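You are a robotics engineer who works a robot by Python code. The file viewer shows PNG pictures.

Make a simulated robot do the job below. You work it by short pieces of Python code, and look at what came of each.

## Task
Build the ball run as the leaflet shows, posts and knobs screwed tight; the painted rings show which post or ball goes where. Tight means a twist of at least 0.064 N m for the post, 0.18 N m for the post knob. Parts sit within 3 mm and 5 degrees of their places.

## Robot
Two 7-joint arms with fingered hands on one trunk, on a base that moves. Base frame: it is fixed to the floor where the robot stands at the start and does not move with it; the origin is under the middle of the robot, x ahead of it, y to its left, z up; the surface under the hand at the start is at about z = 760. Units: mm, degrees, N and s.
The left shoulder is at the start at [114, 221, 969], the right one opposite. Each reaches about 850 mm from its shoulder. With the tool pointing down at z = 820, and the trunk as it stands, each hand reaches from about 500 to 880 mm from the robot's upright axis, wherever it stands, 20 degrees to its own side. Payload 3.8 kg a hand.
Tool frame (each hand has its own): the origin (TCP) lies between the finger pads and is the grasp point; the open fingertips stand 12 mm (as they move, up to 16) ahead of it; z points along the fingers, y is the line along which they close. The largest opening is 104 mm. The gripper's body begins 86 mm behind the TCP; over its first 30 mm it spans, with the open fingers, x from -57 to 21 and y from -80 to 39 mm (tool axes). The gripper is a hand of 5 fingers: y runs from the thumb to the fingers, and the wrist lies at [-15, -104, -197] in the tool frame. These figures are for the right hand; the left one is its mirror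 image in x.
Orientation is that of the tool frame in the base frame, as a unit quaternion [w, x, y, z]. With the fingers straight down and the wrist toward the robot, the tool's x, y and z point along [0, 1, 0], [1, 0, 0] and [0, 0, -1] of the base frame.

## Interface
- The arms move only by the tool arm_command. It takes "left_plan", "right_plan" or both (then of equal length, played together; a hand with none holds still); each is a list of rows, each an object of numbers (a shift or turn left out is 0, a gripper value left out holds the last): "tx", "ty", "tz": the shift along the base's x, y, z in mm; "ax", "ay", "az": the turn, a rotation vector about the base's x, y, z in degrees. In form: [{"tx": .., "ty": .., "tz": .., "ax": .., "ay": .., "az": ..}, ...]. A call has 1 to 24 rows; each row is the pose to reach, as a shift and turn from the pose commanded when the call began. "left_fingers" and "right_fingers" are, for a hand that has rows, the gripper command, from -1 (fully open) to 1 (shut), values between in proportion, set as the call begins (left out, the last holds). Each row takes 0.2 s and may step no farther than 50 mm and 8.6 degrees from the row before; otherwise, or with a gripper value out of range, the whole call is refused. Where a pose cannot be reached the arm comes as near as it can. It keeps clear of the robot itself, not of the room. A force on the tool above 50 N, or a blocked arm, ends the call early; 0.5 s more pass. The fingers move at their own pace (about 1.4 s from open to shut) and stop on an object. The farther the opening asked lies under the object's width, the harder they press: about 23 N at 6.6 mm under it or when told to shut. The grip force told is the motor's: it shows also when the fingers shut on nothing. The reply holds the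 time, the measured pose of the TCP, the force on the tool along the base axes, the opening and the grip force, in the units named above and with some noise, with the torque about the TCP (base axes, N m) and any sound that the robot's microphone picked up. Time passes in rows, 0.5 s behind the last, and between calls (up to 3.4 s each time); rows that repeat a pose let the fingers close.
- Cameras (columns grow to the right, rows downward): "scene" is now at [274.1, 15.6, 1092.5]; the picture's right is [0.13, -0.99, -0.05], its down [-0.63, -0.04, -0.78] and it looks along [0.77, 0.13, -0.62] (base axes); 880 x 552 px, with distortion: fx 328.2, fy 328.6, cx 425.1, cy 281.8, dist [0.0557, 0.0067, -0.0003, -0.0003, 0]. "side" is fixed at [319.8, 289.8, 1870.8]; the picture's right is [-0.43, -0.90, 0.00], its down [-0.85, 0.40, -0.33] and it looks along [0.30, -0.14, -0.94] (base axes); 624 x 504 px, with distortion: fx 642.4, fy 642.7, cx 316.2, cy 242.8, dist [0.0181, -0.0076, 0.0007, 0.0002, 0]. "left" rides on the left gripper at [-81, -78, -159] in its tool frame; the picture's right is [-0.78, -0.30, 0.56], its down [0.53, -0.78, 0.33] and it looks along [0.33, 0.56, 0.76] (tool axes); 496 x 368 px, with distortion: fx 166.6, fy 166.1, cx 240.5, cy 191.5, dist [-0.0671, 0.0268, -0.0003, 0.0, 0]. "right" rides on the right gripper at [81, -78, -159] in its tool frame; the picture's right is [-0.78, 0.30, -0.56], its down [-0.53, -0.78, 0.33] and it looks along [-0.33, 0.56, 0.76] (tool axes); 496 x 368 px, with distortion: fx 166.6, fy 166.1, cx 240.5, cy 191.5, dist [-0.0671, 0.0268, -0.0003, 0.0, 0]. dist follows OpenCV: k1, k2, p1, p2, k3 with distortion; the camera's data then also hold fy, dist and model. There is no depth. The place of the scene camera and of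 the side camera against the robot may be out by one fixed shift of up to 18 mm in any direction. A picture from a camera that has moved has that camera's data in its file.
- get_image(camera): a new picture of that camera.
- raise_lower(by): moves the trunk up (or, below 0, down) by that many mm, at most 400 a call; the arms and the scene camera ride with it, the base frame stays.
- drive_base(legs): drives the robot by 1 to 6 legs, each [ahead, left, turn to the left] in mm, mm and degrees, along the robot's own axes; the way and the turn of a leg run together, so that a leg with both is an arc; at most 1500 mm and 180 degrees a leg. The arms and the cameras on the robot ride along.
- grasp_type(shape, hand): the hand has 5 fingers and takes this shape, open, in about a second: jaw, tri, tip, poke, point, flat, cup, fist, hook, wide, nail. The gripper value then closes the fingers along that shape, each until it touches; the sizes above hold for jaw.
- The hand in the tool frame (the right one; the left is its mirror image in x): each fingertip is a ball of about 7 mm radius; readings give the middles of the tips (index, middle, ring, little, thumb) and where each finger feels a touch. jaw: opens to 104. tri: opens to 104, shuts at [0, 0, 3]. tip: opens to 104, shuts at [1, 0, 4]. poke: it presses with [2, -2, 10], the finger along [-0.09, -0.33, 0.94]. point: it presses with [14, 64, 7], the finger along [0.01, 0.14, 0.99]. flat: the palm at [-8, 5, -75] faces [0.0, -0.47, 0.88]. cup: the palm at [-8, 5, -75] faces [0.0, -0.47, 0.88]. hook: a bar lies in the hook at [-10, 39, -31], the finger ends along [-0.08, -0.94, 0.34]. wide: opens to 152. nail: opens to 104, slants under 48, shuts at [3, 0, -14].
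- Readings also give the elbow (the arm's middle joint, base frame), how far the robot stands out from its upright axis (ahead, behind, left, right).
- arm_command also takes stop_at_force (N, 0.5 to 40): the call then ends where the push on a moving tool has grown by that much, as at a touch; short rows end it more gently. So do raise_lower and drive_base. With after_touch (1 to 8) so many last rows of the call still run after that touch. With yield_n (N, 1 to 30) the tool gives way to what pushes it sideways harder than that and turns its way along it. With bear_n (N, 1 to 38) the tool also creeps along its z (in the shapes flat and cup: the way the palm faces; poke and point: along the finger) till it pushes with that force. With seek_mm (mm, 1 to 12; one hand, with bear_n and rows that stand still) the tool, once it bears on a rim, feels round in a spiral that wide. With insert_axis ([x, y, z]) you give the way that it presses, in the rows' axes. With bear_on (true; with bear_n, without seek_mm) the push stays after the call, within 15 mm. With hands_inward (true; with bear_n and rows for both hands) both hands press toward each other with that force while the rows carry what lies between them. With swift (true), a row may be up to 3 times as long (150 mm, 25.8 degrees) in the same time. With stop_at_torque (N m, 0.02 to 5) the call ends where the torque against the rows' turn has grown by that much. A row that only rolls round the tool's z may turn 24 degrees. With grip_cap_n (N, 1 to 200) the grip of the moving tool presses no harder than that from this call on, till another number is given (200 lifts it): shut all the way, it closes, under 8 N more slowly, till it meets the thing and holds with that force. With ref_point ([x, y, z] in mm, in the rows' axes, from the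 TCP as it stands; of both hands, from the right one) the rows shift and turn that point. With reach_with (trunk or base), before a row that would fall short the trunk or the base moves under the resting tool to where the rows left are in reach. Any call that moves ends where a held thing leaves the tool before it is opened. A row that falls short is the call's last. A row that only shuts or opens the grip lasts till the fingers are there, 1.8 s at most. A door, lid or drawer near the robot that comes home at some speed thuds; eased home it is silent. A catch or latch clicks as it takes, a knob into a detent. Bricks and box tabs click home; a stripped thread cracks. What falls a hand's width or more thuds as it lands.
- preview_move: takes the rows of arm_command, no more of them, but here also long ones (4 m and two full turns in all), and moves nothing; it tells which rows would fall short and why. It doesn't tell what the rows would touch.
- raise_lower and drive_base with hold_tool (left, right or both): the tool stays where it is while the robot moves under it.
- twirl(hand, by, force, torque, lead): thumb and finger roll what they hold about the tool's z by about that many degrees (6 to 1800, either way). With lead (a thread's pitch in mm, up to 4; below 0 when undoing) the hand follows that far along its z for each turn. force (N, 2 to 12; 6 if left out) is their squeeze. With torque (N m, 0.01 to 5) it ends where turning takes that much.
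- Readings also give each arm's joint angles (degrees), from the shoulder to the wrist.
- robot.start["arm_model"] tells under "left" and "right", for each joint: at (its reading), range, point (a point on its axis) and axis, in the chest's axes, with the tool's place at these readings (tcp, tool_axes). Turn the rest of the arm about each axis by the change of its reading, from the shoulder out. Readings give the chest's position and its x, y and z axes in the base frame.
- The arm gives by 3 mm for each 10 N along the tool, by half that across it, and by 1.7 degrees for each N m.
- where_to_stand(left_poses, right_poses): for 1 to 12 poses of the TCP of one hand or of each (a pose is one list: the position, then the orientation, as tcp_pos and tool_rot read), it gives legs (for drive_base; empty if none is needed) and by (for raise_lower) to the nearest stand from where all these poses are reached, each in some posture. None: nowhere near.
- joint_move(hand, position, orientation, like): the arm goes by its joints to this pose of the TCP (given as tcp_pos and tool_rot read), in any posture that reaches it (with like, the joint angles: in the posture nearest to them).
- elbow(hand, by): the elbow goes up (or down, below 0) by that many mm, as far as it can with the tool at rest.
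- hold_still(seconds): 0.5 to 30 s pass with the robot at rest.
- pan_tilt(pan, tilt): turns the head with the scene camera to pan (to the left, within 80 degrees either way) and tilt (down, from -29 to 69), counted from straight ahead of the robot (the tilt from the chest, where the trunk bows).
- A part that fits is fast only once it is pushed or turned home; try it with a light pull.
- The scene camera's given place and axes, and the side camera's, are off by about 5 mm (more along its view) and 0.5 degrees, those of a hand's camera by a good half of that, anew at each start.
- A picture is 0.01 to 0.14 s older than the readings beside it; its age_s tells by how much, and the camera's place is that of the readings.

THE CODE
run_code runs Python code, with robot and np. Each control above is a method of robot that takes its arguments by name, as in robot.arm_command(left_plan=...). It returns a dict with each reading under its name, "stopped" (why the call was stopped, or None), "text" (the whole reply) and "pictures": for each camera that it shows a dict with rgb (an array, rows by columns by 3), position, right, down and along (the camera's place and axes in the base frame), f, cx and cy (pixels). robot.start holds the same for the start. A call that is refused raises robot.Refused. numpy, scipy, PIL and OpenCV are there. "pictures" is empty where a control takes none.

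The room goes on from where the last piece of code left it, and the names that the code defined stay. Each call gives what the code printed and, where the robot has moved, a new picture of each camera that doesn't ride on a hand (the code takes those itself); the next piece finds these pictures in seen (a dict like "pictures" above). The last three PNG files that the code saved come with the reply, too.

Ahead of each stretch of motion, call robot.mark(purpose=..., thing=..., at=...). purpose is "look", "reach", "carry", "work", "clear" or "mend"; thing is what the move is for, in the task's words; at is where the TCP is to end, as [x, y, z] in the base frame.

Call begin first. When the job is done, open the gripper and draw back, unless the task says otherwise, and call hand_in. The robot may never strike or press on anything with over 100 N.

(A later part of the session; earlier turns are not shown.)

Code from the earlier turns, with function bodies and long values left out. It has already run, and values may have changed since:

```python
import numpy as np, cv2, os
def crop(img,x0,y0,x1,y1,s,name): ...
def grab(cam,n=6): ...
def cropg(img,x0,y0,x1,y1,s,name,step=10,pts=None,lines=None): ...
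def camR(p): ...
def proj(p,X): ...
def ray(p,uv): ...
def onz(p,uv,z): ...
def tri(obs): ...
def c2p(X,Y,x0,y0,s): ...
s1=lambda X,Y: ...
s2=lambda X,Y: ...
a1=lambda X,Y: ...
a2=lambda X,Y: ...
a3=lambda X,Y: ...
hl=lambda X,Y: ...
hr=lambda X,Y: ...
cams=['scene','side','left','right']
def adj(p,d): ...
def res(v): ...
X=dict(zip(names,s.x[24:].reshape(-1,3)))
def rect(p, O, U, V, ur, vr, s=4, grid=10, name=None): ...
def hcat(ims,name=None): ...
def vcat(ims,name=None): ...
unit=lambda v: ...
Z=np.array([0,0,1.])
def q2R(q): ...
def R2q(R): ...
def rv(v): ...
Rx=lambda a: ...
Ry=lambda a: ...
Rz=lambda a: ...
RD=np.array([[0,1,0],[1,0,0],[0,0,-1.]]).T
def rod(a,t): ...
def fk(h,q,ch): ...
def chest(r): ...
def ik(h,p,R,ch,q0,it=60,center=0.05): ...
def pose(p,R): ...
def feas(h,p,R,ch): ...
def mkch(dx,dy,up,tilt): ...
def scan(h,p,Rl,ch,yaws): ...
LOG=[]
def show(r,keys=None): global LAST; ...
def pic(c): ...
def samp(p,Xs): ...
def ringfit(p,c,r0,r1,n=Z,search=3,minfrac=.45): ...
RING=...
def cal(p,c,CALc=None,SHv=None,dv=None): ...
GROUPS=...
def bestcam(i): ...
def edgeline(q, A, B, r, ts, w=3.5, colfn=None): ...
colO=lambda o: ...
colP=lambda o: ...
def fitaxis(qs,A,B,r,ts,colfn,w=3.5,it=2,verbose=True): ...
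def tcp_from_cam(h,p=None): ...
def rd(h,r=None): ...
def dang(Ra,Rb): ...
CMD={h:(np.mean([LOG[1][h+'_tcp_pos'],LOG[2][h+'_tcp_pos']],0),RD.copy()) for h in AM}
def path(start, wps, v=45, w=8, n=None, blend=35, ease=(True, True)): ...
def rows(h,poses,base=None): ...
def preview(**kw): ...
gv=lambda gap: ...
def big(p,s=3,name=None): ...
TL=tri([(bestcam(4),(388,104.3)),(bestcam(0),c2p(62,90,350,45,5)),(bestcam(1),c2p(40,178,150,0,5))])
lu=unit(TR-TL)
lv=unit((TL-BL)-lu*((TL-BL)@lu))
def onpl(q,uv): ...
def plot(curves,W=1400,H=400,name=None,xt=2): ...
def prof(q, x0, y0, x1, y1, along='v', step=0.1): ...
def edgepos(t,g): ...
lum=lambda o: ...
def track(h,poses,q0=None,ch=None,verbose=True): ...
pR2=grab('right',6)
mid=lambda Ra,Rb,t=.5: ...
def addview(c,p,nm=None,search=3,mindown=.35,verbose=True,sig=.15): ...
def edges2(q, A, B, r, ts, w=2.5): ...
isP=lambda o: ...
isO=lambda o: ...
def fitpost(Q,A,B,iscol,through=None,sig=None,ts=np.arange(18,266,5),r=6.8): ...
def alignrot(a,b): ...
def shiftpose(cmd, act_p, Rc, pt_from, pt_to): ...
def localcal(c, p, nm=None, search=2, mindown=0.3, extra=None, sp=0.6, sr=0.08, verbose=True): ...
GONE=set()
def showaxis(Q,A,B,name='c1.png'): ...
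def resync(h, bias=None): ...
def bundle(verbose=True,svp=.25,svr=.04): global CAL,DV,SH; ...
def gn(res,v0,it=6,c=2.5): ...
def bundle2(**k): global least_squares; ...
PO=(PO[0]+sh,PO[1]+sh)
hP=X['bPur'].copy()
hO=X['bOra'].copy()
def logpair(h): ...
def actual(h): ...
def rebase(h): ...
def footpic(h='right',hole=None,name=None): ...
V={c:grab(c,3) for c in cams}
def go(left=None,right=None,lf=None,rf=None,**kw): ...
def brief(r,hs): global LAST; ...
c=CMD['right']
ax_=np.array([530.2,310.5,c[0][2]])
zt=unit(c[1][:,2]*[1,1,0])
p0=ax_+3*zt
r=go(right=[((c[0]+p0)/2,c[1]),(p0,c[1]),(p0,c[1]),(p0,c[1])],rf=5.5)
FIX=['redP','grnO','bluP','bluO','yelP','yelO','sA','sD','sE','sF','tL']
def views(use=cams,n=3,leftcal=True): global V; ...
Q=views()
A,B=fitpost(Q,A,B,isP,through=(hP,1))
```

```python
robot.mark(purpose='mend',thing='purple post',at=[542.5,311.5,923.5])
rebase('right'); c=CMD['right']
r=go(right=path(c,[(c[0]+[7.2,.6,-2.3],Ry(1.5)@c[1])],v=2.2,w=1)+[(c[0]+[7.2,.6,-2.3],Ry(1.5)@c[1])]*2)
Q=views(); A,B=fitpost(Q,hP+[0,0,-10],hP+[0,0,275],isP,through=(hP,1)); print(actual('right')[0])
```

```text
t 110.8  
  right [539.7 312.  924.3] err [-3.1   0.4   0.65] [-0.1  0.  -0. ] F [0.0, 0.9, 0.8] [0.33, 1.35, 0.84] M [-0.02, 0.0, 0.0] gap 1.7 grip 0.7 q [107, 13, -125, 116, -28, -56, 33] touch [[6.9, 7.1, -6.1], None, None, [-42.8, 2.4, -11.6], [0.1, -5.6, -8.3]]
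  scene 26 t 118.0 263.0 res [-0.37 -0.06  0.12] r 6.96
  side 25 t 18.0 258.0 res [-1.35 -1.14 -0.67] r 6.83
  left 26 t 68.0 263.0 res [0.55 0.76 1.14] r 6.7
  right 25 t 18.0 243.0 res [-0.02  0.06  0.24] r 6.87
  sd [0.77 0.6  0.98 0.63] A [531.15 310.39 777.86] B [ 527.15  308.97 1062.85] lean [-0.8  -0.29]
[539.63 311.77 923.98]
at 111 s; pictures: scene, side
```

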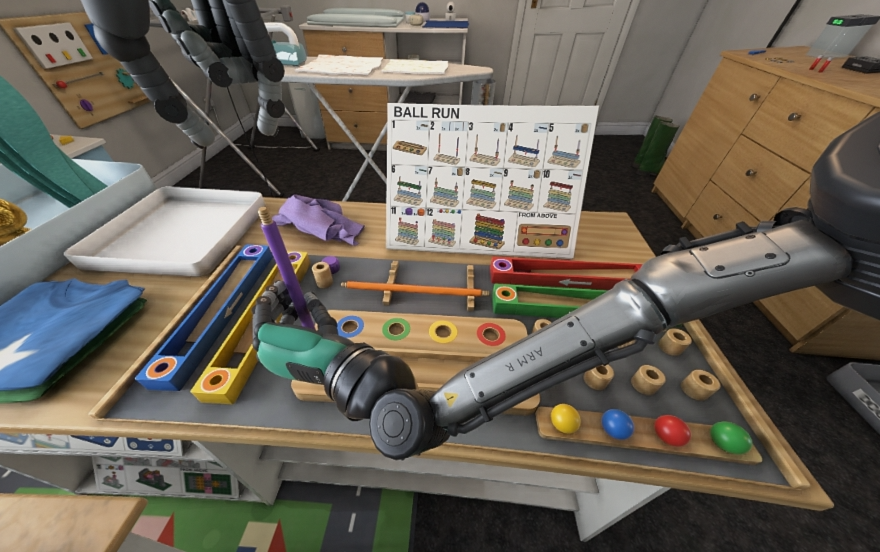

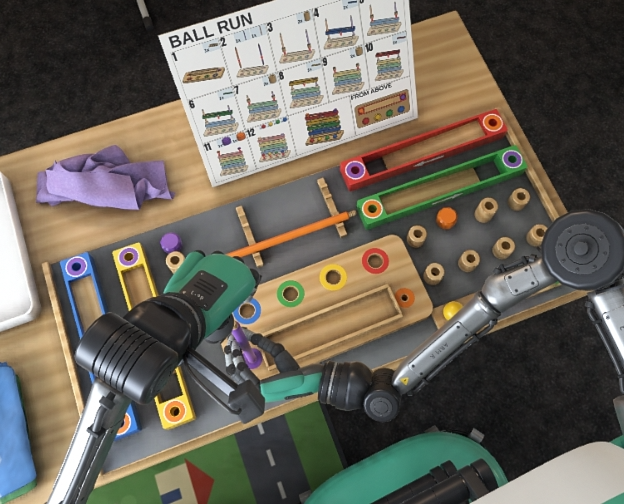

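```python
ZM=765.8
def handsph(h,gap=40,shape='jaw'):
    g=gap/2+7; S=[]
    for i,(x,z) in enumerate([(6,4),(-11,4),(-28,0),(-43,-13)]):
        if (shape=='tip' and i>0) or (shape=='tri' and i>1): S+=[(x,-5,-52,8),(x,18,-38,10),(x,40,-68,13)]; continue
        if shape=='tip': x=0
        S+=[(x,g,z,7.5),(x,g+(45-g)*.35+4,z-18,9),(x,g+(45-g)*.7+6,z*.5-40,10),(x,40,-68,13)]
    for x in (3,-18,-38): S+=[(x,8,-88,16),(x,-28,-108,20)]
    S+=[(0,-g,2,7.5),(0,-g-(48-g)*.35,-16,9),(0,-g-(48-g)*.75,-36,13),(3,-48,-58,16),(5,-45,-85,17),(-15,-60,-138,36),(-15,-80,-165,40),(-15,-104,-197,50),(81,-78,-159,22),(50,-88,-175,14)]
    S=np.array(S,float)
    if h=='left': S[:,0]*=-1
    return S
def boxo(c,yaw,half): return ('box',np.array(c,float),Rz(yaw) if np.isscalar(yaw) else yaw,np.array(half,float))
def cylo(c,r,z0,z1): return ('cyl',np.array(c[:2],float),r,z0,z1)
def sdf(o,P):
    if o[0]=='box':
        d=np.abs((P-o[1])@o[2])-o[3]; return np.linalg.norm(np.maximum(d,0),axis=1)+np.minimum(d.max(1),0)
    d=np.c_[np.linalg.norm(P[:,:2]-o[1],axis=1)-o[2],np.abs(P[:,2]-(o[3]+o[4])/2)-(o[4]-o[3])/2]
    return np.linalg.norm(np.maximum(d,0),axis=1)+np.minimum(d.max(1),0)
def rampo(a,b,ztop=None):
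    c=(a+b)/2; d=a-b; return boxo([c[0],c[1],(ztop or c[2])-15],np.degrees(np.arctan2(d[1],d[0])),[159,24,15])
OBS={'table':boxo([760,400,ZM-200],-4.3,[330,740,200]),'leaflet':boxo(TL+lu*210-lv*150+[3.5,1.4,-3.7],np.array([lu,lv,np.cross(lu,lv)]).T,[212,152,4]),
 'rail':boxo([620,-303,ZM+5],-4.5,[215,8,8]),'railL':boxo([630,605,ZM+5],-4.5,[200,8,8]),
 'red':rampo(X['redP'],X['redO']),'green':rampo(X['grnP'],X['grnO']),'blue':rampo(X['bluP'],X['bluO']),'yellow':rampo(X['yelP'],X['yelO']),
 'postP':cylo(hP,7,788,1062)}
bu=unit((hP-hO)*[1,1,0]); bn=np.cross(bu,Z); byaw=np.degrees(np.arctan2(bn[1],bn[0])); bm=(hP+hO)/2
OBS['base']=boxo(bm+bn*33+[0,0,-11],byaw,[78,176,11]); OBS['tray']=boxo(bm+[0,0,7],byaw,[27,122,7])
for n in ['sA','sB','sC','sD','sE','sF','tR','tL']: OBS[n]=cylo(X[n],16,ZM,X[n][2])
for n in ['kO','kP']: OBS[n]=cylo(X[n],18,ZM,789)
for n in ['ballY','ballB','ballR','ballG']: OBS[n]=cylo(X[n],18,ZM,807)
def dense(start,poses,k=3):
    o=[];a=start
    for b in poses:
        for t_ in np.arange(1,k+1)/k: o.append((a[0]+(b[0]-a[0])*t_,mid(a[1],b[1],t_)))
        a=b
    return o
def clear(h,poses,gap=40,shape='jaw',skip=(),held=None,lim=25,start=None,q0=None,arm=True):
    ps=dense(start or CMD[h],poses); S=handsph(h,gap,shape)
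    if held is not None: S=np.vstack([S,held])
    tr=track(h,ps[2::3],q0=q0,ch=chest(LAST),verbose=False) if arm else None; res={}
    for i,(p,R) in enumerate(ps):
        P=S[:,:3]@R.T+p; rr=S[:,3]
        if arm:
            pts=tr[i//3][3]; P=np.vstack([P,np.linspace(pts[5],pts[3],8)[1:],np.linspace(pts[3],pts[1],5)[1:]]); rr=np.r_[rr,[32,32,32,34,36,45,68],[50]*4]
        for n,o in OBS.items():
            if n in skip: continue
            d=sdf(o,P)-rr; j=d.argmin()
            if d[j]<res.get(n,(1e9,))[0]: res[n]=(round(float(d[j]),1),i//3,int(j))
    print('clear',h,{n:v for n,v in sorted(res.items(),key=lambda kv:kv[1]) if v[0]<lim},'nS',len(S),('ikerr %.1f'%max(t_[1] for t_ in tr),tr[-1][0].round().astype(int).tolist()) if arm else '')
    return tr
uO=unit((PO[1]-PO[0])*[1,1,0]); RgO=Rz(np.degrees(np.arctan2(uO[0],-uO[1])))@RD; gO=PO[0]+uO*140; print(PO,gO)
rebase('right'); c=CMD['right']; zt=unit(c[1][:,2]*[1,1,0])
pr=[c,c]+path(c,[(c[0]-62*zt,c[1]),(np.array([490,225,935.]),mid(c[1],RgO,.2)),(np.array([640,175,900.]),mid(c[1],RgO,.8)),(gO+[0,0,45],RgO)],blend=30)
clear('right',pr,34); print(len(pr))
RL=Rz(-55)@RD; tpP=np.array([530.3,310.5,1042.])
pl=path(CMD['left'],[(tpP+[0,0,45],RL),(tpP,RL)],v=20)
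clear('left',pl,26,'tip'); preview(right=pr)
```

```text
(array([715.51, 321.06, 784.73]), array([691.51,  37.43, 784.82])) [703.7  181.56 784.73]
clear right {'postP': (8.3, 2, 0)} nS 32 ('ikerr 0.0', [76, 7, -69, 69, 28, -79, 62])
22
clear left {'postP': (5.0, 4, 0)} nS 29 ('ikerr 0.0', [86, 62, -52, 115, 97, -78, -3])
PREVIEW ['every row is in reach']
at 111 s; pictures: scene, side
```

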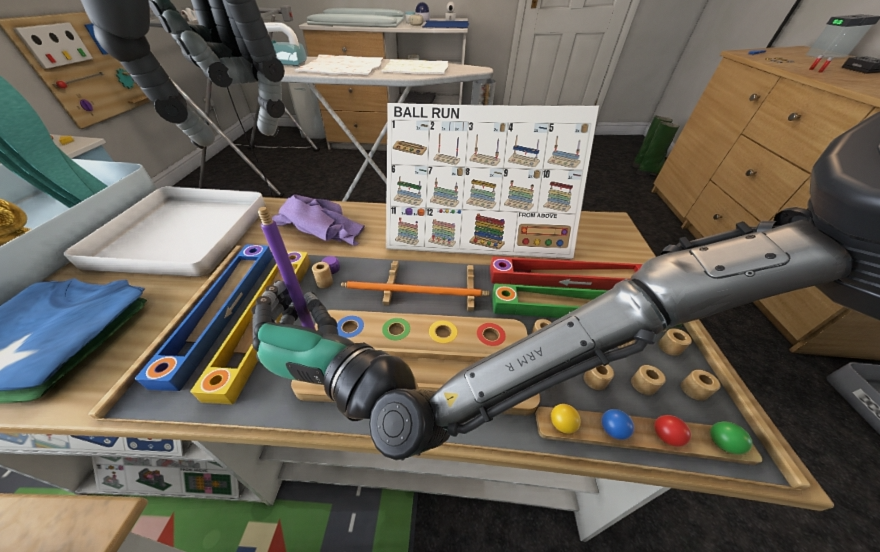

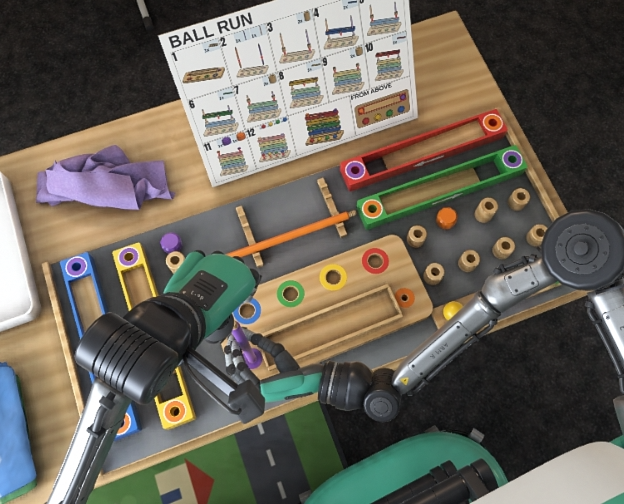

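```python
robot.mark(purpose='reach',thing='orange post',at=gO.tolist())
pr=[pr[0]]+pr
pl=[CMD['left']]*(len(pr)-len(pl)-4)+pl
r=go(left=pl,right=pr,lf=26,rf=34)
print(actual('left')[0],actual('right')[0]); print(r['left_fingertips'])
Q=views(); A,B=fitpost({c:Q[c] for c in ['scene','side','left']},hP+[0,0,-10],hP+[0,0,275],isP,through=(hP,.7))
for n in GROUPS[0]:
    for c in ['scene','side']:
        f=ringfit(Q[c],X[n],*RING[n],search=2)
        if f: print(n,c,f[0]-X[n],round(f[1],2),end='; ')
pl_,Rl_=actual('left'); tips=np.array(r['left_fingertips'])[[0,4]]@Rl_.T+pl_
a=cropg(V['left']['rgb'],200,195,280,265,10,None,0,proj(Q['left'],tips),[proj(Q['left'],[hP+[0,0,200],hP+[0,0,274]])])
b=cropg(V['scene']['rgb'],225,185,305,255,10,None,0,proj(Q['scene'],tips),[proj(Q['scene'],[hP+[0,0,200],hP+[0,0,274]])])
hcat([a,b],'c1.png')
```

```text
t 116.9  
  left [ 532.1  309.6 1040.6] err [ 1.8 -0.9 -1.4] [ 0.2 -0.4  0.3] F [0.1, 0.4, 0.3]  M [0.01, 0.01, 0.01] gap 26.2 grip 0.1 q [85, 62, -52, 115, 96, -78, -3] touch 
  right [703.2 180.  829.5] err [-0.5  -1.56 -0.23] [ 0.   0.2 -0. ] F [0.1, -0.5, 0.2]  M [0.02, 0.0, -0.01] gap 34.2 grip 0.1 q [81, 9, -77, 69, 36, -76, 66] touch 
[ 532.18  309.92 1041.14] [702.59 180.27 829.26]
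[[0.0, 20.0, 4.4], [9.4, -4.1, -47.0], [25.1, -6.9, -54.9], [36.0, -8.3, -62.4], [-1.0, -20.8, 3.1]]
  scene 44 t 33.0 263.0 res [-0.25  0.05  0.3 ] r 6.74
  side 41 t 23.0 253.0 res [-0.74 -0.63 -0.51] r 6.75
  left 39 t 33.0 263.0 res [0.34 0.57 0.76] r 6.43
  sd [1.15 0.52 1.09 0.49] A [529.6  310.24 777.85] B [ 528.74  309.96 1062.86] lean [-0.17 -0.06]
bRed scene [-0.54  0.52  0.  ] 1.0; bYel scene [-0.46  0.37  0.  ] 1.0; bYel side [-0.45  0.37  0.  ] 1.0; bGrn scene [-0.17  0.39  0.  ] 1.0; bGrn side [0.02 0.52 0.  ] 1.0; bBlu scene [-0.02  0.58  0.  ] 1.0; bOra scene [-0.77  0.85  0.  ] 0.71; bOra side [-0.62  1.05  0.  ] 0.69; bPur scene [0.35 0.53 0.  ] 0.65; bPur side [0.38 0.45 0.  ] 0.79;
at 117 s; pictures: scene, side, c1.png
```

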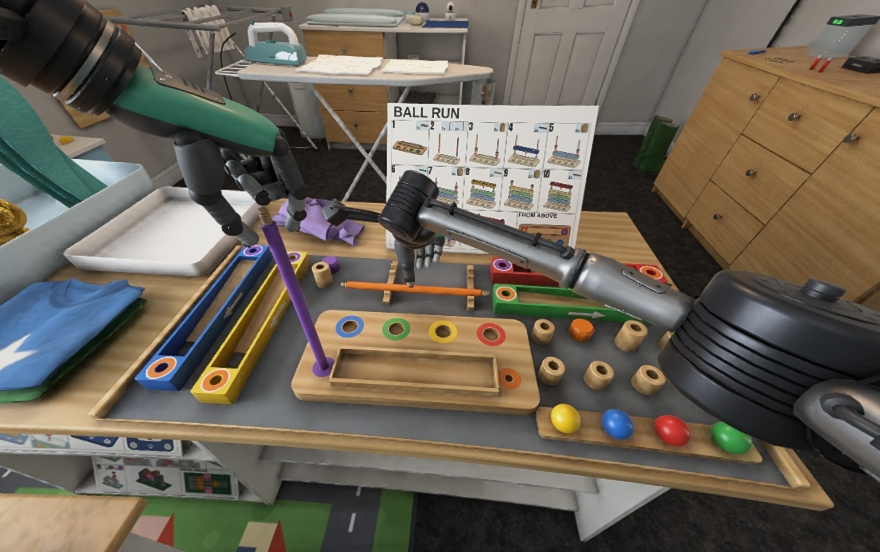

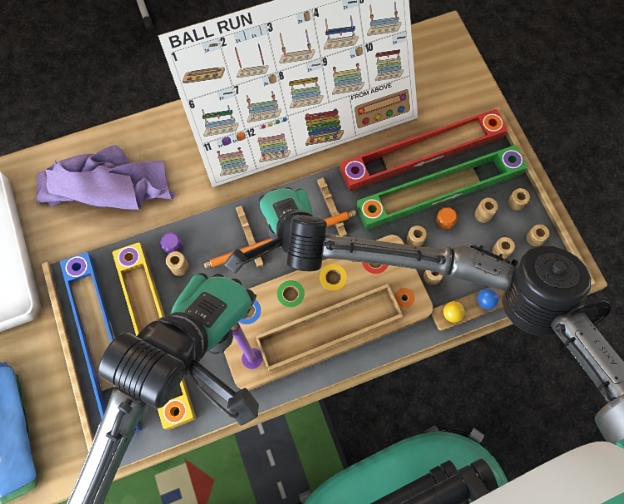

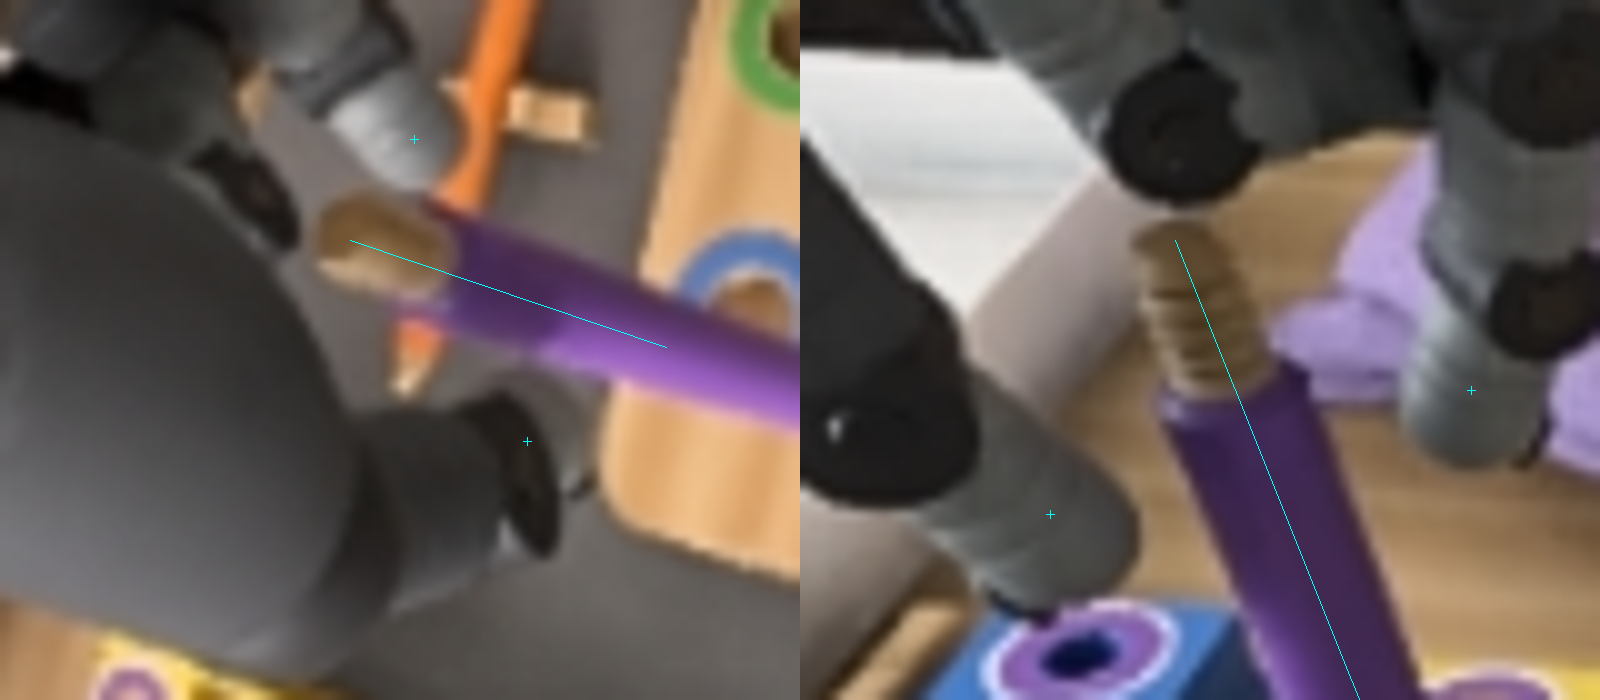

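```python
for n,d in dict(bRed=(-.54,.52),bYel=(-.42,.45),bGrn=(-.1,.48),bBlu=(0.05,.55),bOra=(-.65,.9),bPur=(.35,.5)).items(): X[n]=X[n]+[d[0],d[1],0]
hP=X['bPur'].copy(); hO=X['bOra'].copy()
robot.mark(purpose='work',thing='purple post',at=[530.6,310.5,1042])
c=CMD['left']
r=go(left=[(c[0]+[-1.6,.7,1.5],c[1])],lf=18)
r=robot.twirl(hand='left',by=100,force=12,torque=.085,lead=.5); brief(r,['left']); print(r['left_fingertips'])
footpic('scene',name='c1.png')
```

```text
t 117.6  
  left [ 530.   311.5 1042. ] err [ 1.3  0.3 -1.5] [ 0.2 -0.4  0.3] F [-0.4, 1.2, 0.1]  M [0.03, 0.0, 0.0] gap 21.7 grip 5.0 q [85, 62, -52, 116, 96, -78, -3] touch 
t 124.2  ['fingers rolled: 137.0', 'strokes: 2']
  left [ 530.1  311.5 1042.1] err [ 1.4  0.3 -1.4] [ 0.2 -0.4  0.3] F [-0.7, -1.1, -0.3] [-0.87, 0.0, 0.25] M [0.03, 0.01, 0.01] gap 26.1 grip 0.2 q [85, 62, -52, 116, 96, -78, -3] touch 
[[-3.4, 16.7, 4.0], [7.3, -3.5, -51.7], [24.4, -6.0, -57.9], [36.6, -6.0, -65.5], [1.5, -15.5, 1.9]]
at 124 s; pictures: scene, side, c1.png
```

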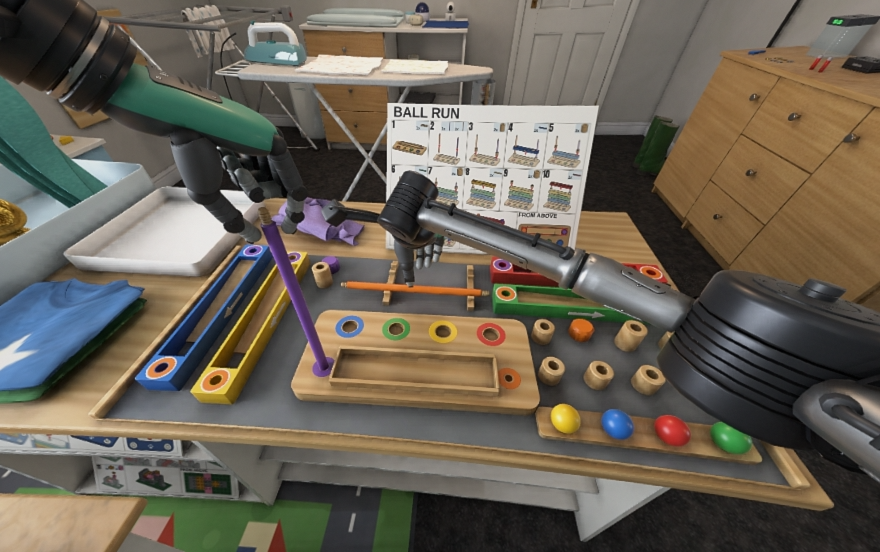

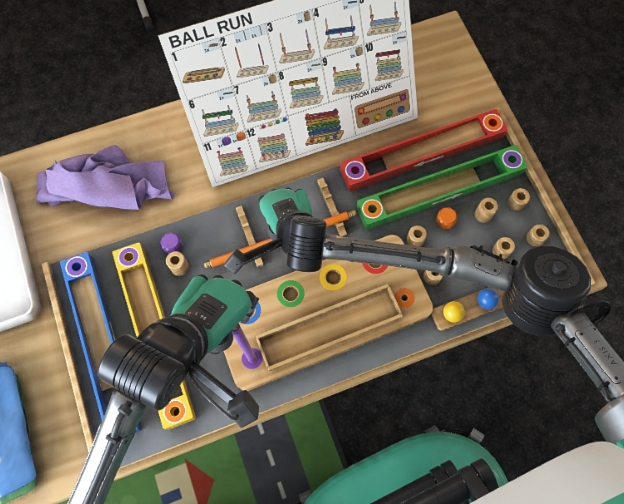

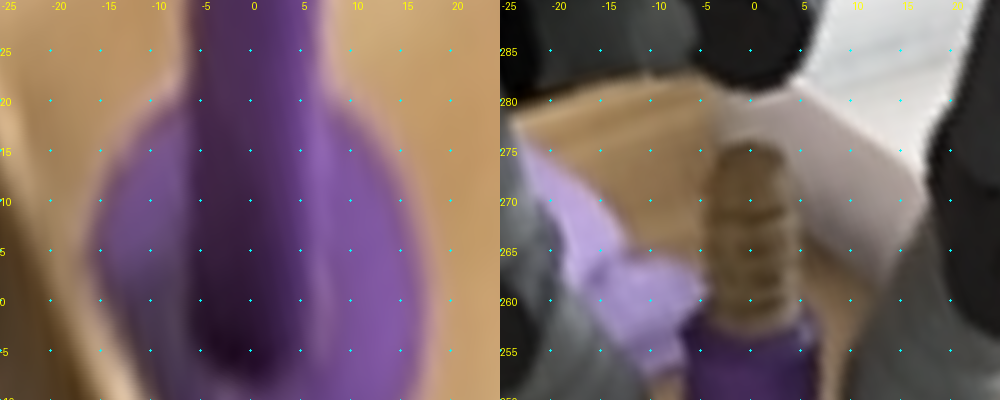

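```python
tw=[l for l in LOG if 'fingers rolled' in l['text']]
print(tw[-1]['text']); print(); print({k:v for k,v in tw[1].items() if not k.startswith(('left_','right_','text','pictures'))})
```

```text
clock: 124.2
left_tcp_pos: [530.1, 311.5, 1042.1]
left_tool_rot: [-0.001, 0.953, 0.303, 0.004]
left_force: [-0.7, -1.1, -0.3]
left_mean force: [-0.87, 0.0, 0.25]
left_moment: [0.03, 0.01, 0.01]
left_finger_gap: 26.1
left_grip_force: 0.2
left_shape: tip
left_fingertips: [[-3.4, 16.7, 4.0], [7.3, -3.5, -51.7], [24.4, -6.0, -57.9], [36.6, -6.0, -65.5], [1.5, -15.5, 1.9]]
left_joint angles: [85.2, 62.3, -51.5, 115.7, 96.4, -78.4, -2.6]
left_elbow: [282.4, 629.3, 1093.0]
right_tcp_pos: [703.1, 181.3, 830.0]
right_tool_rot: [0.0, 0.736, 0.677, -0.001]
right_force: [0.1, 0.5, 0.0]
right_mean force: [-0.07, -0.01, 0.07]
right_moment: [0.0, 0.01, 0.0]
right_finger_gap: 34.2
right_grip_force: 0.1
right_shape: jaw
right_fingertips: [[6.6, 24.0, 3.6], [-10.8, 24.7, 3.7], [-26.4, 24.9, -0.2], [-42.2, 26.0, -12.3], [0.3, -25.2, 3.3]]
right_joint angles: [81.2, 9.1, -77.5, 69.3, 35.7, -75.9, 66.2]
right_elbow: [404.9, -80.8, 1026.0]
trunk travel left (down, up): [-195.0, 261.0]
robot x, y, heading: [63.0, 161.1, -0.1]
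stands out: [699.0, 379.0, 536.0, 320.0]
chest position: [82.1, 149.1, 1121.4]
chest axes: [[0.9848, 0.0022, -0.1738], [-0.0008, 1.0, 0.0082], [0.1738, -0.0079, 0.9848]]
head pan, tilt: [0.0, 34.0]
fingers rolled: 137.0
strokes: 2

{'stopped': None, 'clock': 99.4, 'trunk travel left (down, up)': [-193.0, 263.0], 'robot x, y, heading': [62.9, 161.1, -0.1], 'stands out': [522.0, 379.0, 539.0, 342.0], 'chest position': [80.9, 150.9, 1123.4], 'chest axes': [[0.9848, 0.0023, -0.1738], [-0.0008, 1.0, 0.0081], [0.1738, -0.0079, 0.9847]], 'head pan, tilt': [0.0, 34.0], 'fingers rolled': 719.0, 'strokes': 19}
at 124 s; pictures: none, as the robot has not moved
```

```python
rebase('left'); c=CMD['left']
r=go(left=[c],lf=0,grip_cap_n=11); print(r['left_fingertips'])
c=CMD['left']
r=go(left=[(c[0],Rz(-2.5*k)@c[1]) for k in range(1,11)],stop_at_torque=.085); print(r['left_fingertips'], dang(rd('left')[1],c[1]))
```

```text
t 125.6  
  left [ 529.9  311.7 1041.6] err [-0.08  0.15 -0.55] [ 0.2 -0.4  0.3] F [-0.1, 0.1, 0.2] [0.05, 0.12, 0.06] M [0.0, -0.01, 0.03] gap 11.5 grip 10.7 q [85, 62, -52, 116, 96, -78, -3] touch [[0.4, 8.1, 4.6], None, None, None, [0.8, -5.9, 3.6]]
[[-0.1, 12.0, 2.8], [7.3, -3.5, -51.7], [24.7, -7.2, -59.4], [36.2, -8.1, -67.5], [-0.5, -11.2, 2.6]]
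t 128.1  
  left [ 529.7  311.4 1042. ] err [-0.28 -0.15 -0.15] [ 0.  -0.5 -0. ] F [-2.6, 0.4, 0.0]  M [-0.03, -0.01, 0.01] gap 9.6 grip 11.0 q [84, 56, -49, 105, 108, -86, -30] touch [[0.4, 8.2, 5.1], None, None, None, [-0.2, -5.9, 3.2]]
[[-0.9, 11.7, 3.1], [8.5, -1.9, -58.9], [25.0, -5.4, -65.4], [36.7, -6.1, -71.3], [-0.9, -10.9, 2.5]] [  0.14  -0.44 -25.02]
at 128 s; pictures: scene, side
```

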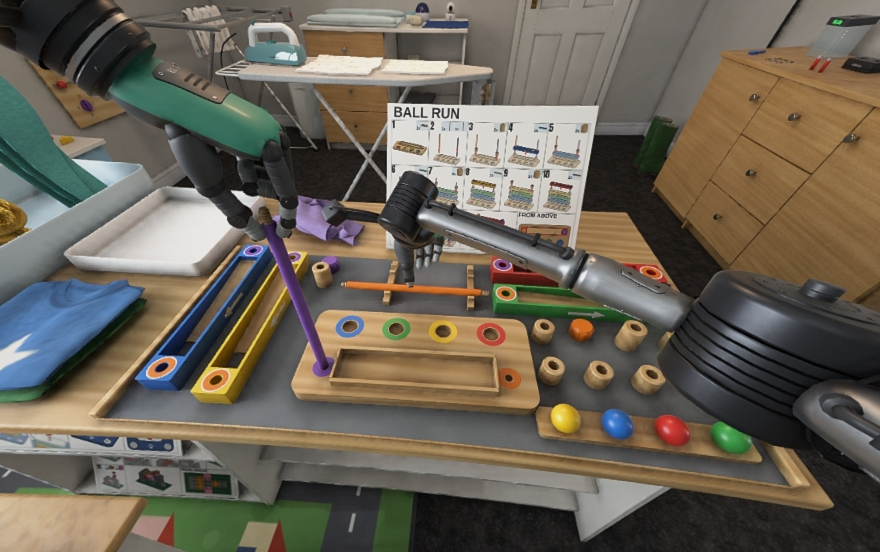

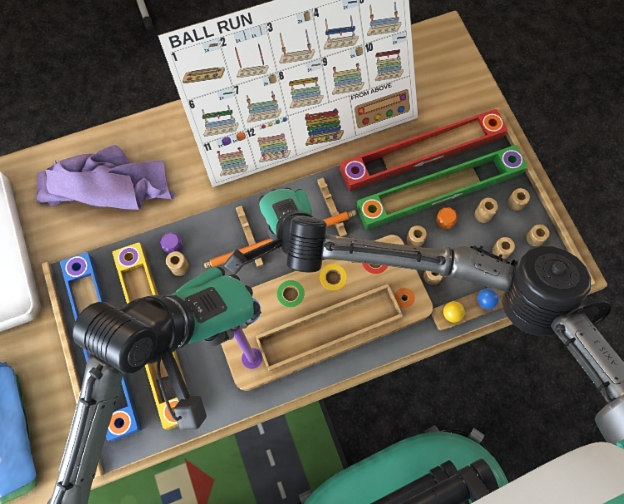

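```python
def topz(hole,p=None):
    q=localcal('scene',p or grab('scene',4),nm=[k for k in FIX if k not in GONE],search=0,verbose=False); w=unit(np.cross(Z,hole-q['position']))
    return rect(q,hole,w,Z,(-12,12),(252,288),14,2)
t0=topz(hP)
c=CMD['left']
r=go(left=[(c[0]+[-1.0,0,0],c[1])])
r=robot.twirl(hand='left',by=360,force=8,torque=.085,lead=2); brief(r,['left']); print(r['left_fingertips'])
hcat([t0,topz(hP)],'c1.png')
```

```text
t 128.8  
  left [ 527.1  311.6 1042. ] err [-1.88  0.05 -0.15] [ 0.  -0.5  0.2] F [-2.7, 0.2, 0.5]  M [0.01, -0.02, -0.02] gap 10.6 grip 6.4 q [84, 56, -49, 106, 108, -86, -30] touch [[1.2, 7.6, 4.0], None, None, None, [0.5, -6.0, 2.8]]
t 145.4  ['fingers rolled: 358.0', 'strokes: 8']
  left [ 528.5  312.7 1039.4] err [-0.48  1.15 -2.75] [ 0.  -0.5  0.2] F [0.3, -0.2, -0.2]  M [-0.05, 0.0, -0.01] gap 19.2 grip 0.0 q [83, 56, -49, 106, 108, -86, -30] touch 
[[-1.0, 16.3, 4.0], [9.4, -2.8, -52.1], [24.9, -6.4, -58.9], [37.3, -7.6, -65.1], [0.1, -15.9, 2.5]]
at 145 s; pictures: scene, side, c1.png
```

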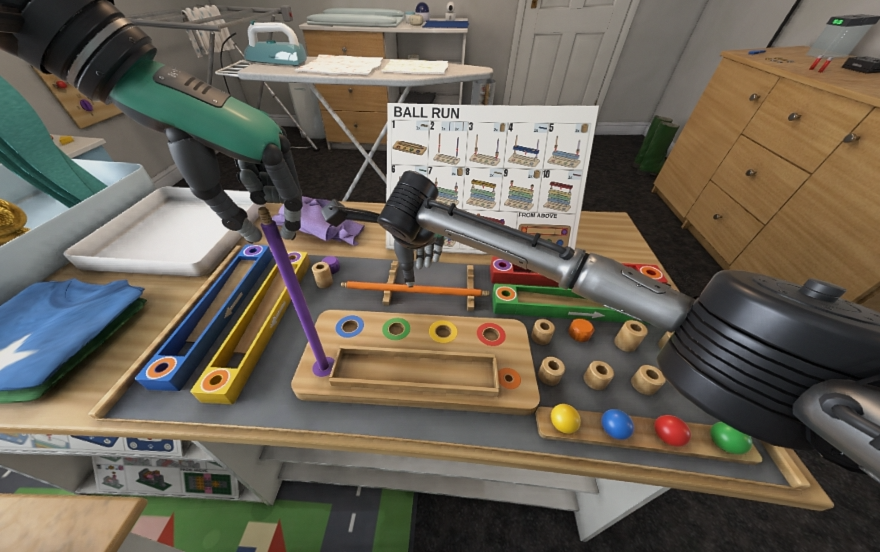

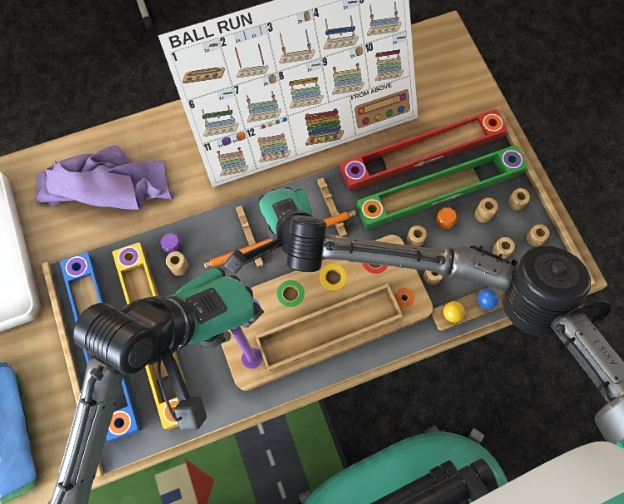

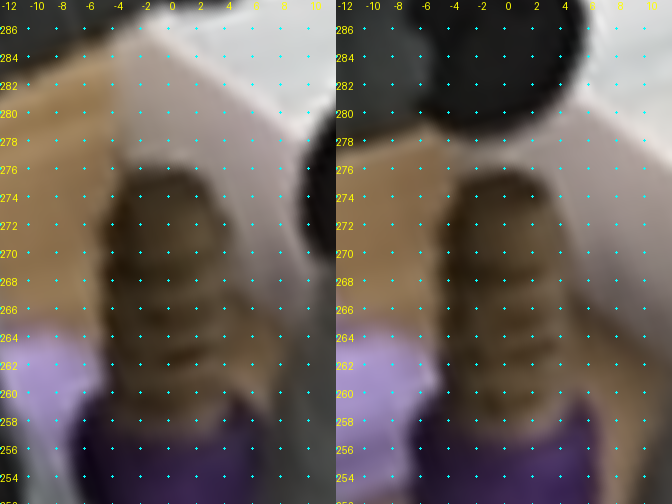

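```python
for l in LOG[8:]:
    print(l['clock'],'R',l['right_force'],l.get('right_mean force'),l['right_moment'],l['right_grip_force'],'| L',l['left_force'],l.get('left_mean force'),l['left_moment'],l['left_grip_force'])
pR=grab('right',12); q=cal(pR,'right'); u=unit(PO[1]-PO[0]); w=unit(np.cross(u,PO[0]-q['position'])); w*=np.sign(w[0])
a=rect(q,PO[0],u,w,(-6,22),(-10,10),25,2)
q2=cal(pR2,'right'); b=rect(q2,PO[0],u,w,(-6,22),(-10,10),25,2)
pL=grab('left',12); c_=cropg(pL['rgb'],215,200,265,250,12,None,0)
vcat([hcat([a,b]),c_],'c1.png')
```

```text
20.4 R [-0.1, -0.2, -0.2] None [-0.02, 0.02, -0.02] 9.7 | L [0.0, -0.5, 0.1] None [0.0, -0.05, -0.01] 0.1
21.7 R [0.7, -0.1, 0.4] None [0.0, 0.02, -0.01] 14.0 | L [0.3, -0.3, 0.0] None [0.01, 0.05, -0.02] 0.0
22.9 R [-0.7, 0.1, -0.1] None [0.03, 0.02, 0.02] 14.4 | L [-0.5, 0.1, -0.2] None [0.01, -0.02, -0.02] 0.1
25.8 R [0.8, -2.6, -2.1] None [0.05, 0.03, -0.02] 14.2 | L [0.1, 0.2, 0.1] None [-0.01, -0.02, 0.03] 0.0
26.7 R [-0.3, -2.2, -2.8] None [0.0, -0.01, 0.04] 13.7 | L [-0.1, 0.3, -0.1] None [0.0, 0.01, 0.02] 0.0
33.1 R [0.7, -1.1, -0.2] None [0.06, 0.01, 0.01] 11.3 | L [-0.9, 0.2, 0.5] None [0.0, 0.0, -0.01] 0.0
34.5 R [1.1, -0.4, -0.2] None [0.04, 0.01, -0.04] 11.1 | L [-0.3, -0.8, 0.2] None [-0.03, -0.01, -0.05] 0.0
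36.3 R [0.2, -0.5, -0.3] [0.49, -0.19, -0.14] [-0.02, 0.03, -0.02] 0.1 | L [-0.3, -0.8, 0.4] [-0.06, 0.03, -0.17] [0.03, 0.02, 0.01] 0.0
36.3 R [0.2, -0.5, -0.3] [0.49, -0.19, -0.14] [-0.02, 0.03, -0.02] 0.1 | L [-0.3, -0.8, 0.4] [-0.06, 0.03, -0.17] [0.03, 0.02, 0.01] 0.0
59.1 R [-0.4, -0.5, 0.4] [-0.07, 0.02, 0.12] [0.04, -0.01, 0.01] 0.1 | L [-0.2, -0.3, -0.6] [1.34, -1.12, 0.25] [-0.01, 0.01, -0.03] 0.1
99.4 R [0.4, 0.1, -0.2] [-0.02, -0.03, 0.17] [0.0, -0.01, -0.01] 0.1 | L [-0.4, 0.5, -0.4] [1.29, -1.06, 0.2] [0.01, 0.04, 0.01] 0.1
100.7 R [-0.2, -0.2, 0.7] [0.01, -0.08, -0.09] [0.0, 0.03, -0.02] 0.1 | L [-0.3, -3.6, -0.6] [0.11, -0.8, -0.1] [-0.04, 0.01, -0.05] 23.2
104.0 R [-0.5, -0.8, 0.3] None [-0.02, 0.03, 0.0] 0.1 | L [-1.5, -1.0, 0.3] None [0.03, -0.01, -0.03] 18.7
104.9 R [-0.2, 0.1, -0.6] None [0.02, -0.03, 0.0] 0.0 | L [-1.5, -0.4, 0.3] None [-0.01, 0.02, 0.0] 23.0
107.7 R [-0.4, -0.5, -0.1] None [0.0, 0.03, 0.04] 0.0 | L [1.1, 0.6, -0.1] None [0.0, -0.01, -0.03] 0.1
109.0 R [5.2, 0.2, 1.2] [2.2, -0.41, 0.86] [-0.05, -0.04, 0.03] 18.4 | L [0.8, -0.4, -0.5] [-0.15, 0.0, 0.05] [-0.01, 0.01, 0.0] 0.1
110.8 R [0.0, 0.9, 0.8] [0.33, 1.35, 0.84] [-0.02, 0.0, 0.0] 0.7 | L [-0.4, -0.3, 0.2] [0.34, -0.11, 0.06] [-0.01, 0.01, 0.01] 0.0
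116.9 R [0.1, -0.5, 0.2] None [0.02, 0.0, -0.01] 0.1 | L [0.1, 0.4, 0.3] None [0.01, 0.01, 0.01] 0.1
117.6 R [0.2, 0.0, 1.1] None [0.0, -0.01, 0.0] 0.2 | L [-0.4, 1.2, 0.1] None [0.03, 0.0, 0.0] 5.0
124.2 R [0.1, 0.5, 0.0] [-0.07, -0.01, 0.07] [0.0, 0.01, 0.0] 0.1 | L [-0.7, -1.1, -0.3] [-0.87, 0.0, 0.25] [0.03, 0.01, 0.01] 0.2
125.6 R [-0.5, -1.1, -0.6] [-0.03, -0.08, 0.02] [0.01, 0.02, 0.0] 0.0 | L [-0.1, 0.1, 0.2] [0.05, 0.12, 0.06] [0.0, -0.01, 0.03] 10.7
128.1 R [-0.2, -0.5, -0.4] None [-0.04, 0.02, 0.0] 0.0 | L [-2.6, 0.4, 0.0] None [-0.03, -0.01, 0.01] 11.0
128.8 R [-1.0, -1.0, -0.5] None [0.0, 0.0, 0.03] 0.1 | L [-2.7, 0.2, 0.5] None [0.01, -0.02, -0.02] 6.4
145.4 R [-0.4, 0.3, 0.0] None [0.0, -0.02, 0.0] 0.1 | L [0.3, -0.2, -0.2] None [-0.05, 0.0, -0.01] 0.0
at 145 s; pictures: c1.png
```

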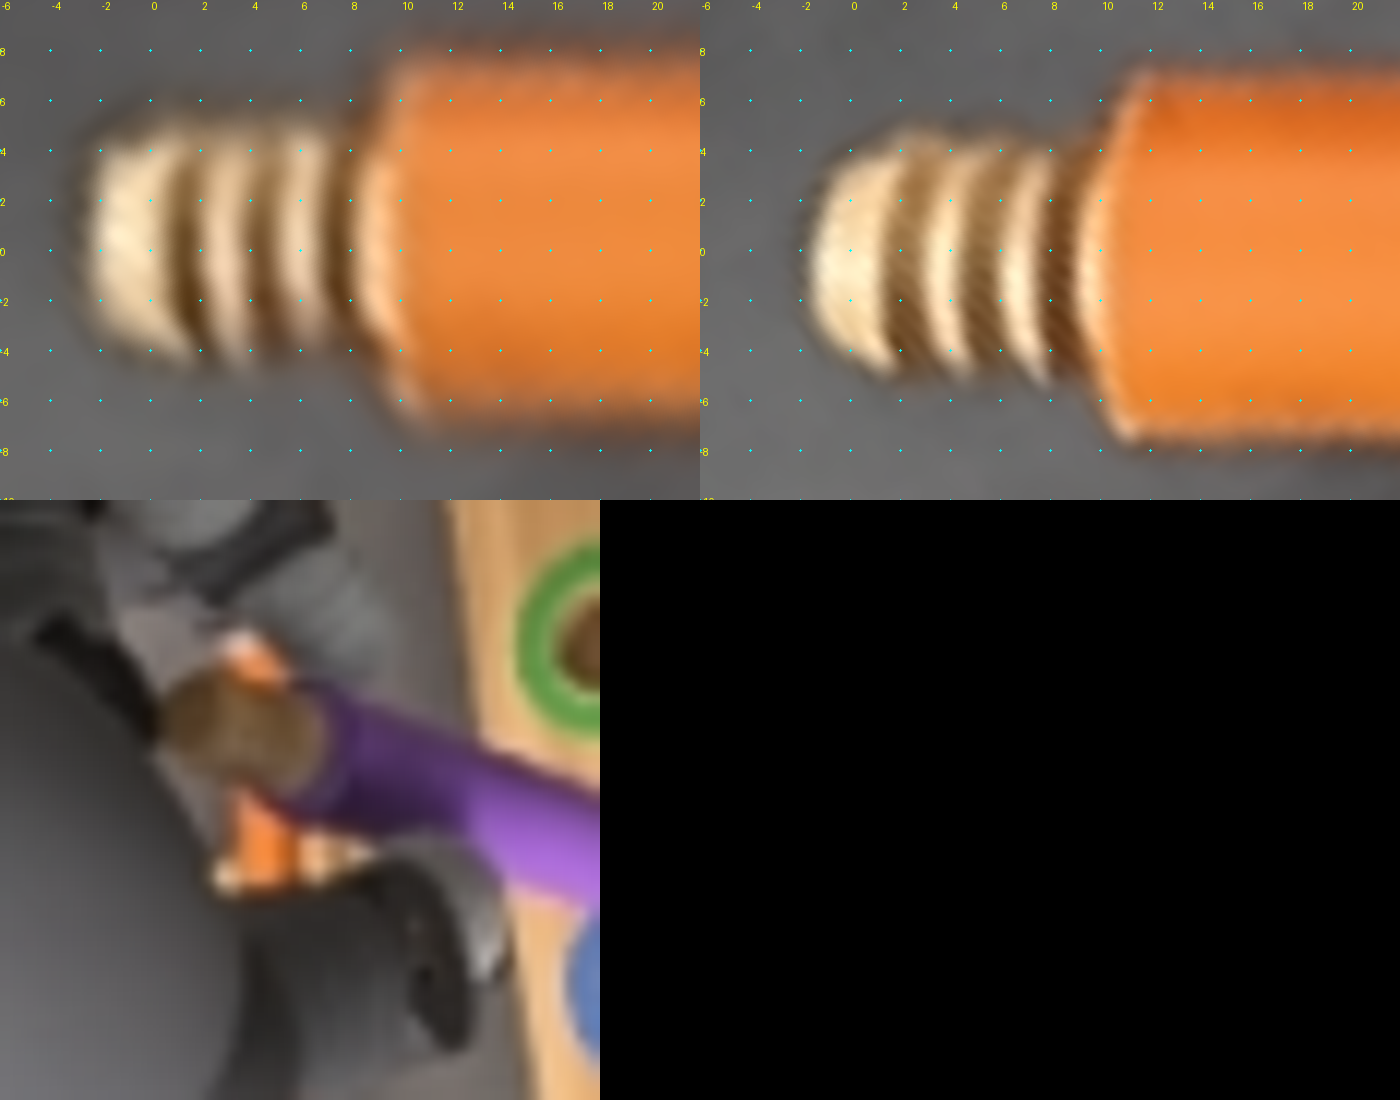

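```python
robot.mark(purpose='mend',thing='purple post',at=[530.5,310.5,1042])
rebase('left'); c=CMD['left']; RL=Rz(-45)@RD
r=go(left=path(c,[(c[0]+[0,0,25],c[1]),(np.array([530.5,310.5,1078.]),RL)],v=25,w=8.4),lf=34,grip_cap_n=200)
r=robot.grasp_type(shape='tri',hand='left'); brief(r,['left']); print(r['left_fingertips'])
```

```text
t 147.3  
  left [ 529.   309.7 1079.9] err [-1.5 -0.8  1.9] [ 0.2 -0.4  0. ] F [-0.8, -0.2, 0.4]  M [0.01, 0.02, -0.01] gap 33.7 grip 0.0 q [91, 60, -51, 116, 93, -83, 10] touch 
t 148.2  
  left [ 530.   311.  1079.4] err [-0.5  0.5  1.4] [ 0.  -0.4 -0.1] F [0.0, -0.3, 0.5]  M [0.0, 0.0, 0.01] gap 95.5 grip 0.0 q [91, 60, -51, 116, 93, -83, 10] touch 
[[-8.5, 58.0, 2.8], [8.8, 53.4, 4.4], [25.0, -6.7, -55.9], [36.5, -9.2, -61.3], [0.1, -58.7, 1.5]]
at 149 s; pictures: scene, side
```

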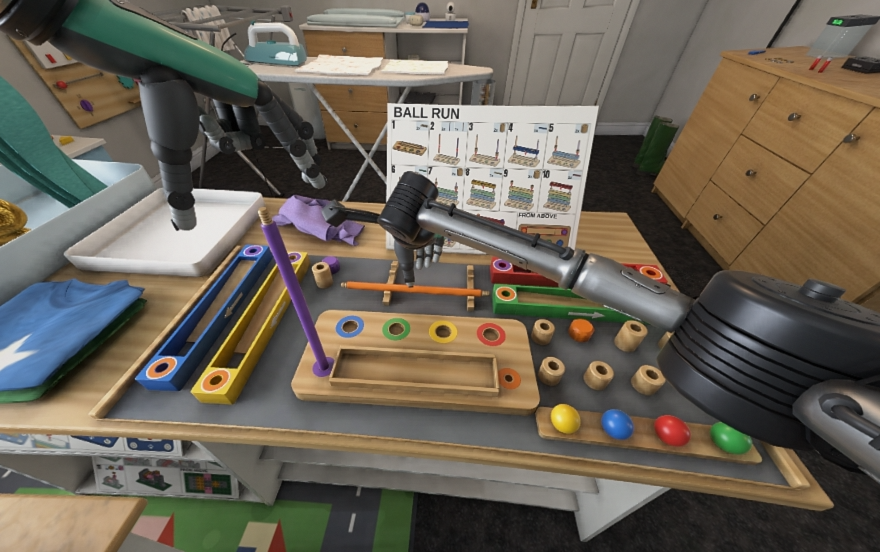

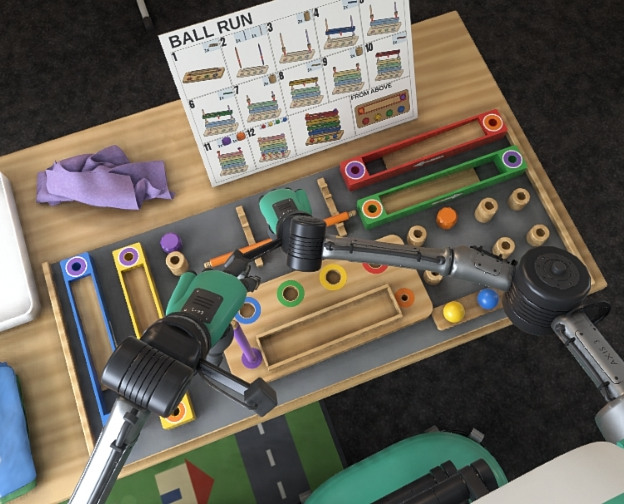

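```python
print(rebase('left')); tp=np.array([529.5,311.7,1040.])
r=go(left=path(CMD['left'],[(tp,RL)],v=9),lf=22); print(rebase('left'),r['left_fingertips'])
d=tp-CMD['left'][0]; d[2]=0
r=go(left=[(CMD['left'][0]+d*.6,RL)]*5,lf=0,grip_cap_n=12); print(r['left_fingertips'])
pL=grab('left',4); hcat([cropg(pL['rgb'],205,195,275,265,10,None,0),cropg(grab('scene',3)['rgb'],230,185,300,255,10,None,0)],'c1.png')
```

```text
[ 529.73  310.36 1078.45]
t 150.2  
  left [ 528.5  313.6 1039.8] err [-1.   1.9 -0.2] [ 0.  -0.4 -0.1] F [0.1, -0.1, 0.0]  M [0.02, 0.0, -0.03] gap 24.1 grip 12.5 q [87, 64, -54, 119, 91, -77, 9] touch 
[ 528.23  312.49 1040.2 ] [[-8.1, 16.6, 3.2], [9.5, 16.9, 2.8], [25.0, -6.7, -55.9], [36.2, -8.2, -61.5], [-1.3, -13.6, 1.5]]
t 152.5  
  left [ 530.1  311.2 1040.1] err [ 1.11 -0.82 -0.1 ] [ 0.3 -0.4  0. ] F [1.1, 2.7, 0.1] [0.75, 2.59, 0.03] M [0.01, -0.06, 0.02] gap 10.1 grip 12.0 q [87, 64, -54, 119, 91, -77, 9] touch [[-6.3, 5.7, 2.5], [5.0, 6.3, 6.4], None, None, [-0.9, -4.9, 1.1]]
[[-8.0, 10.0, 3.1], [8.0, 8.3, 3.4], [24.8, -5.8, -65.7], [36.6, -6.3, -69.9], [-1.5, -11.4, 1.9]]
at 153 s; pictures: scene, side, c1.png
```

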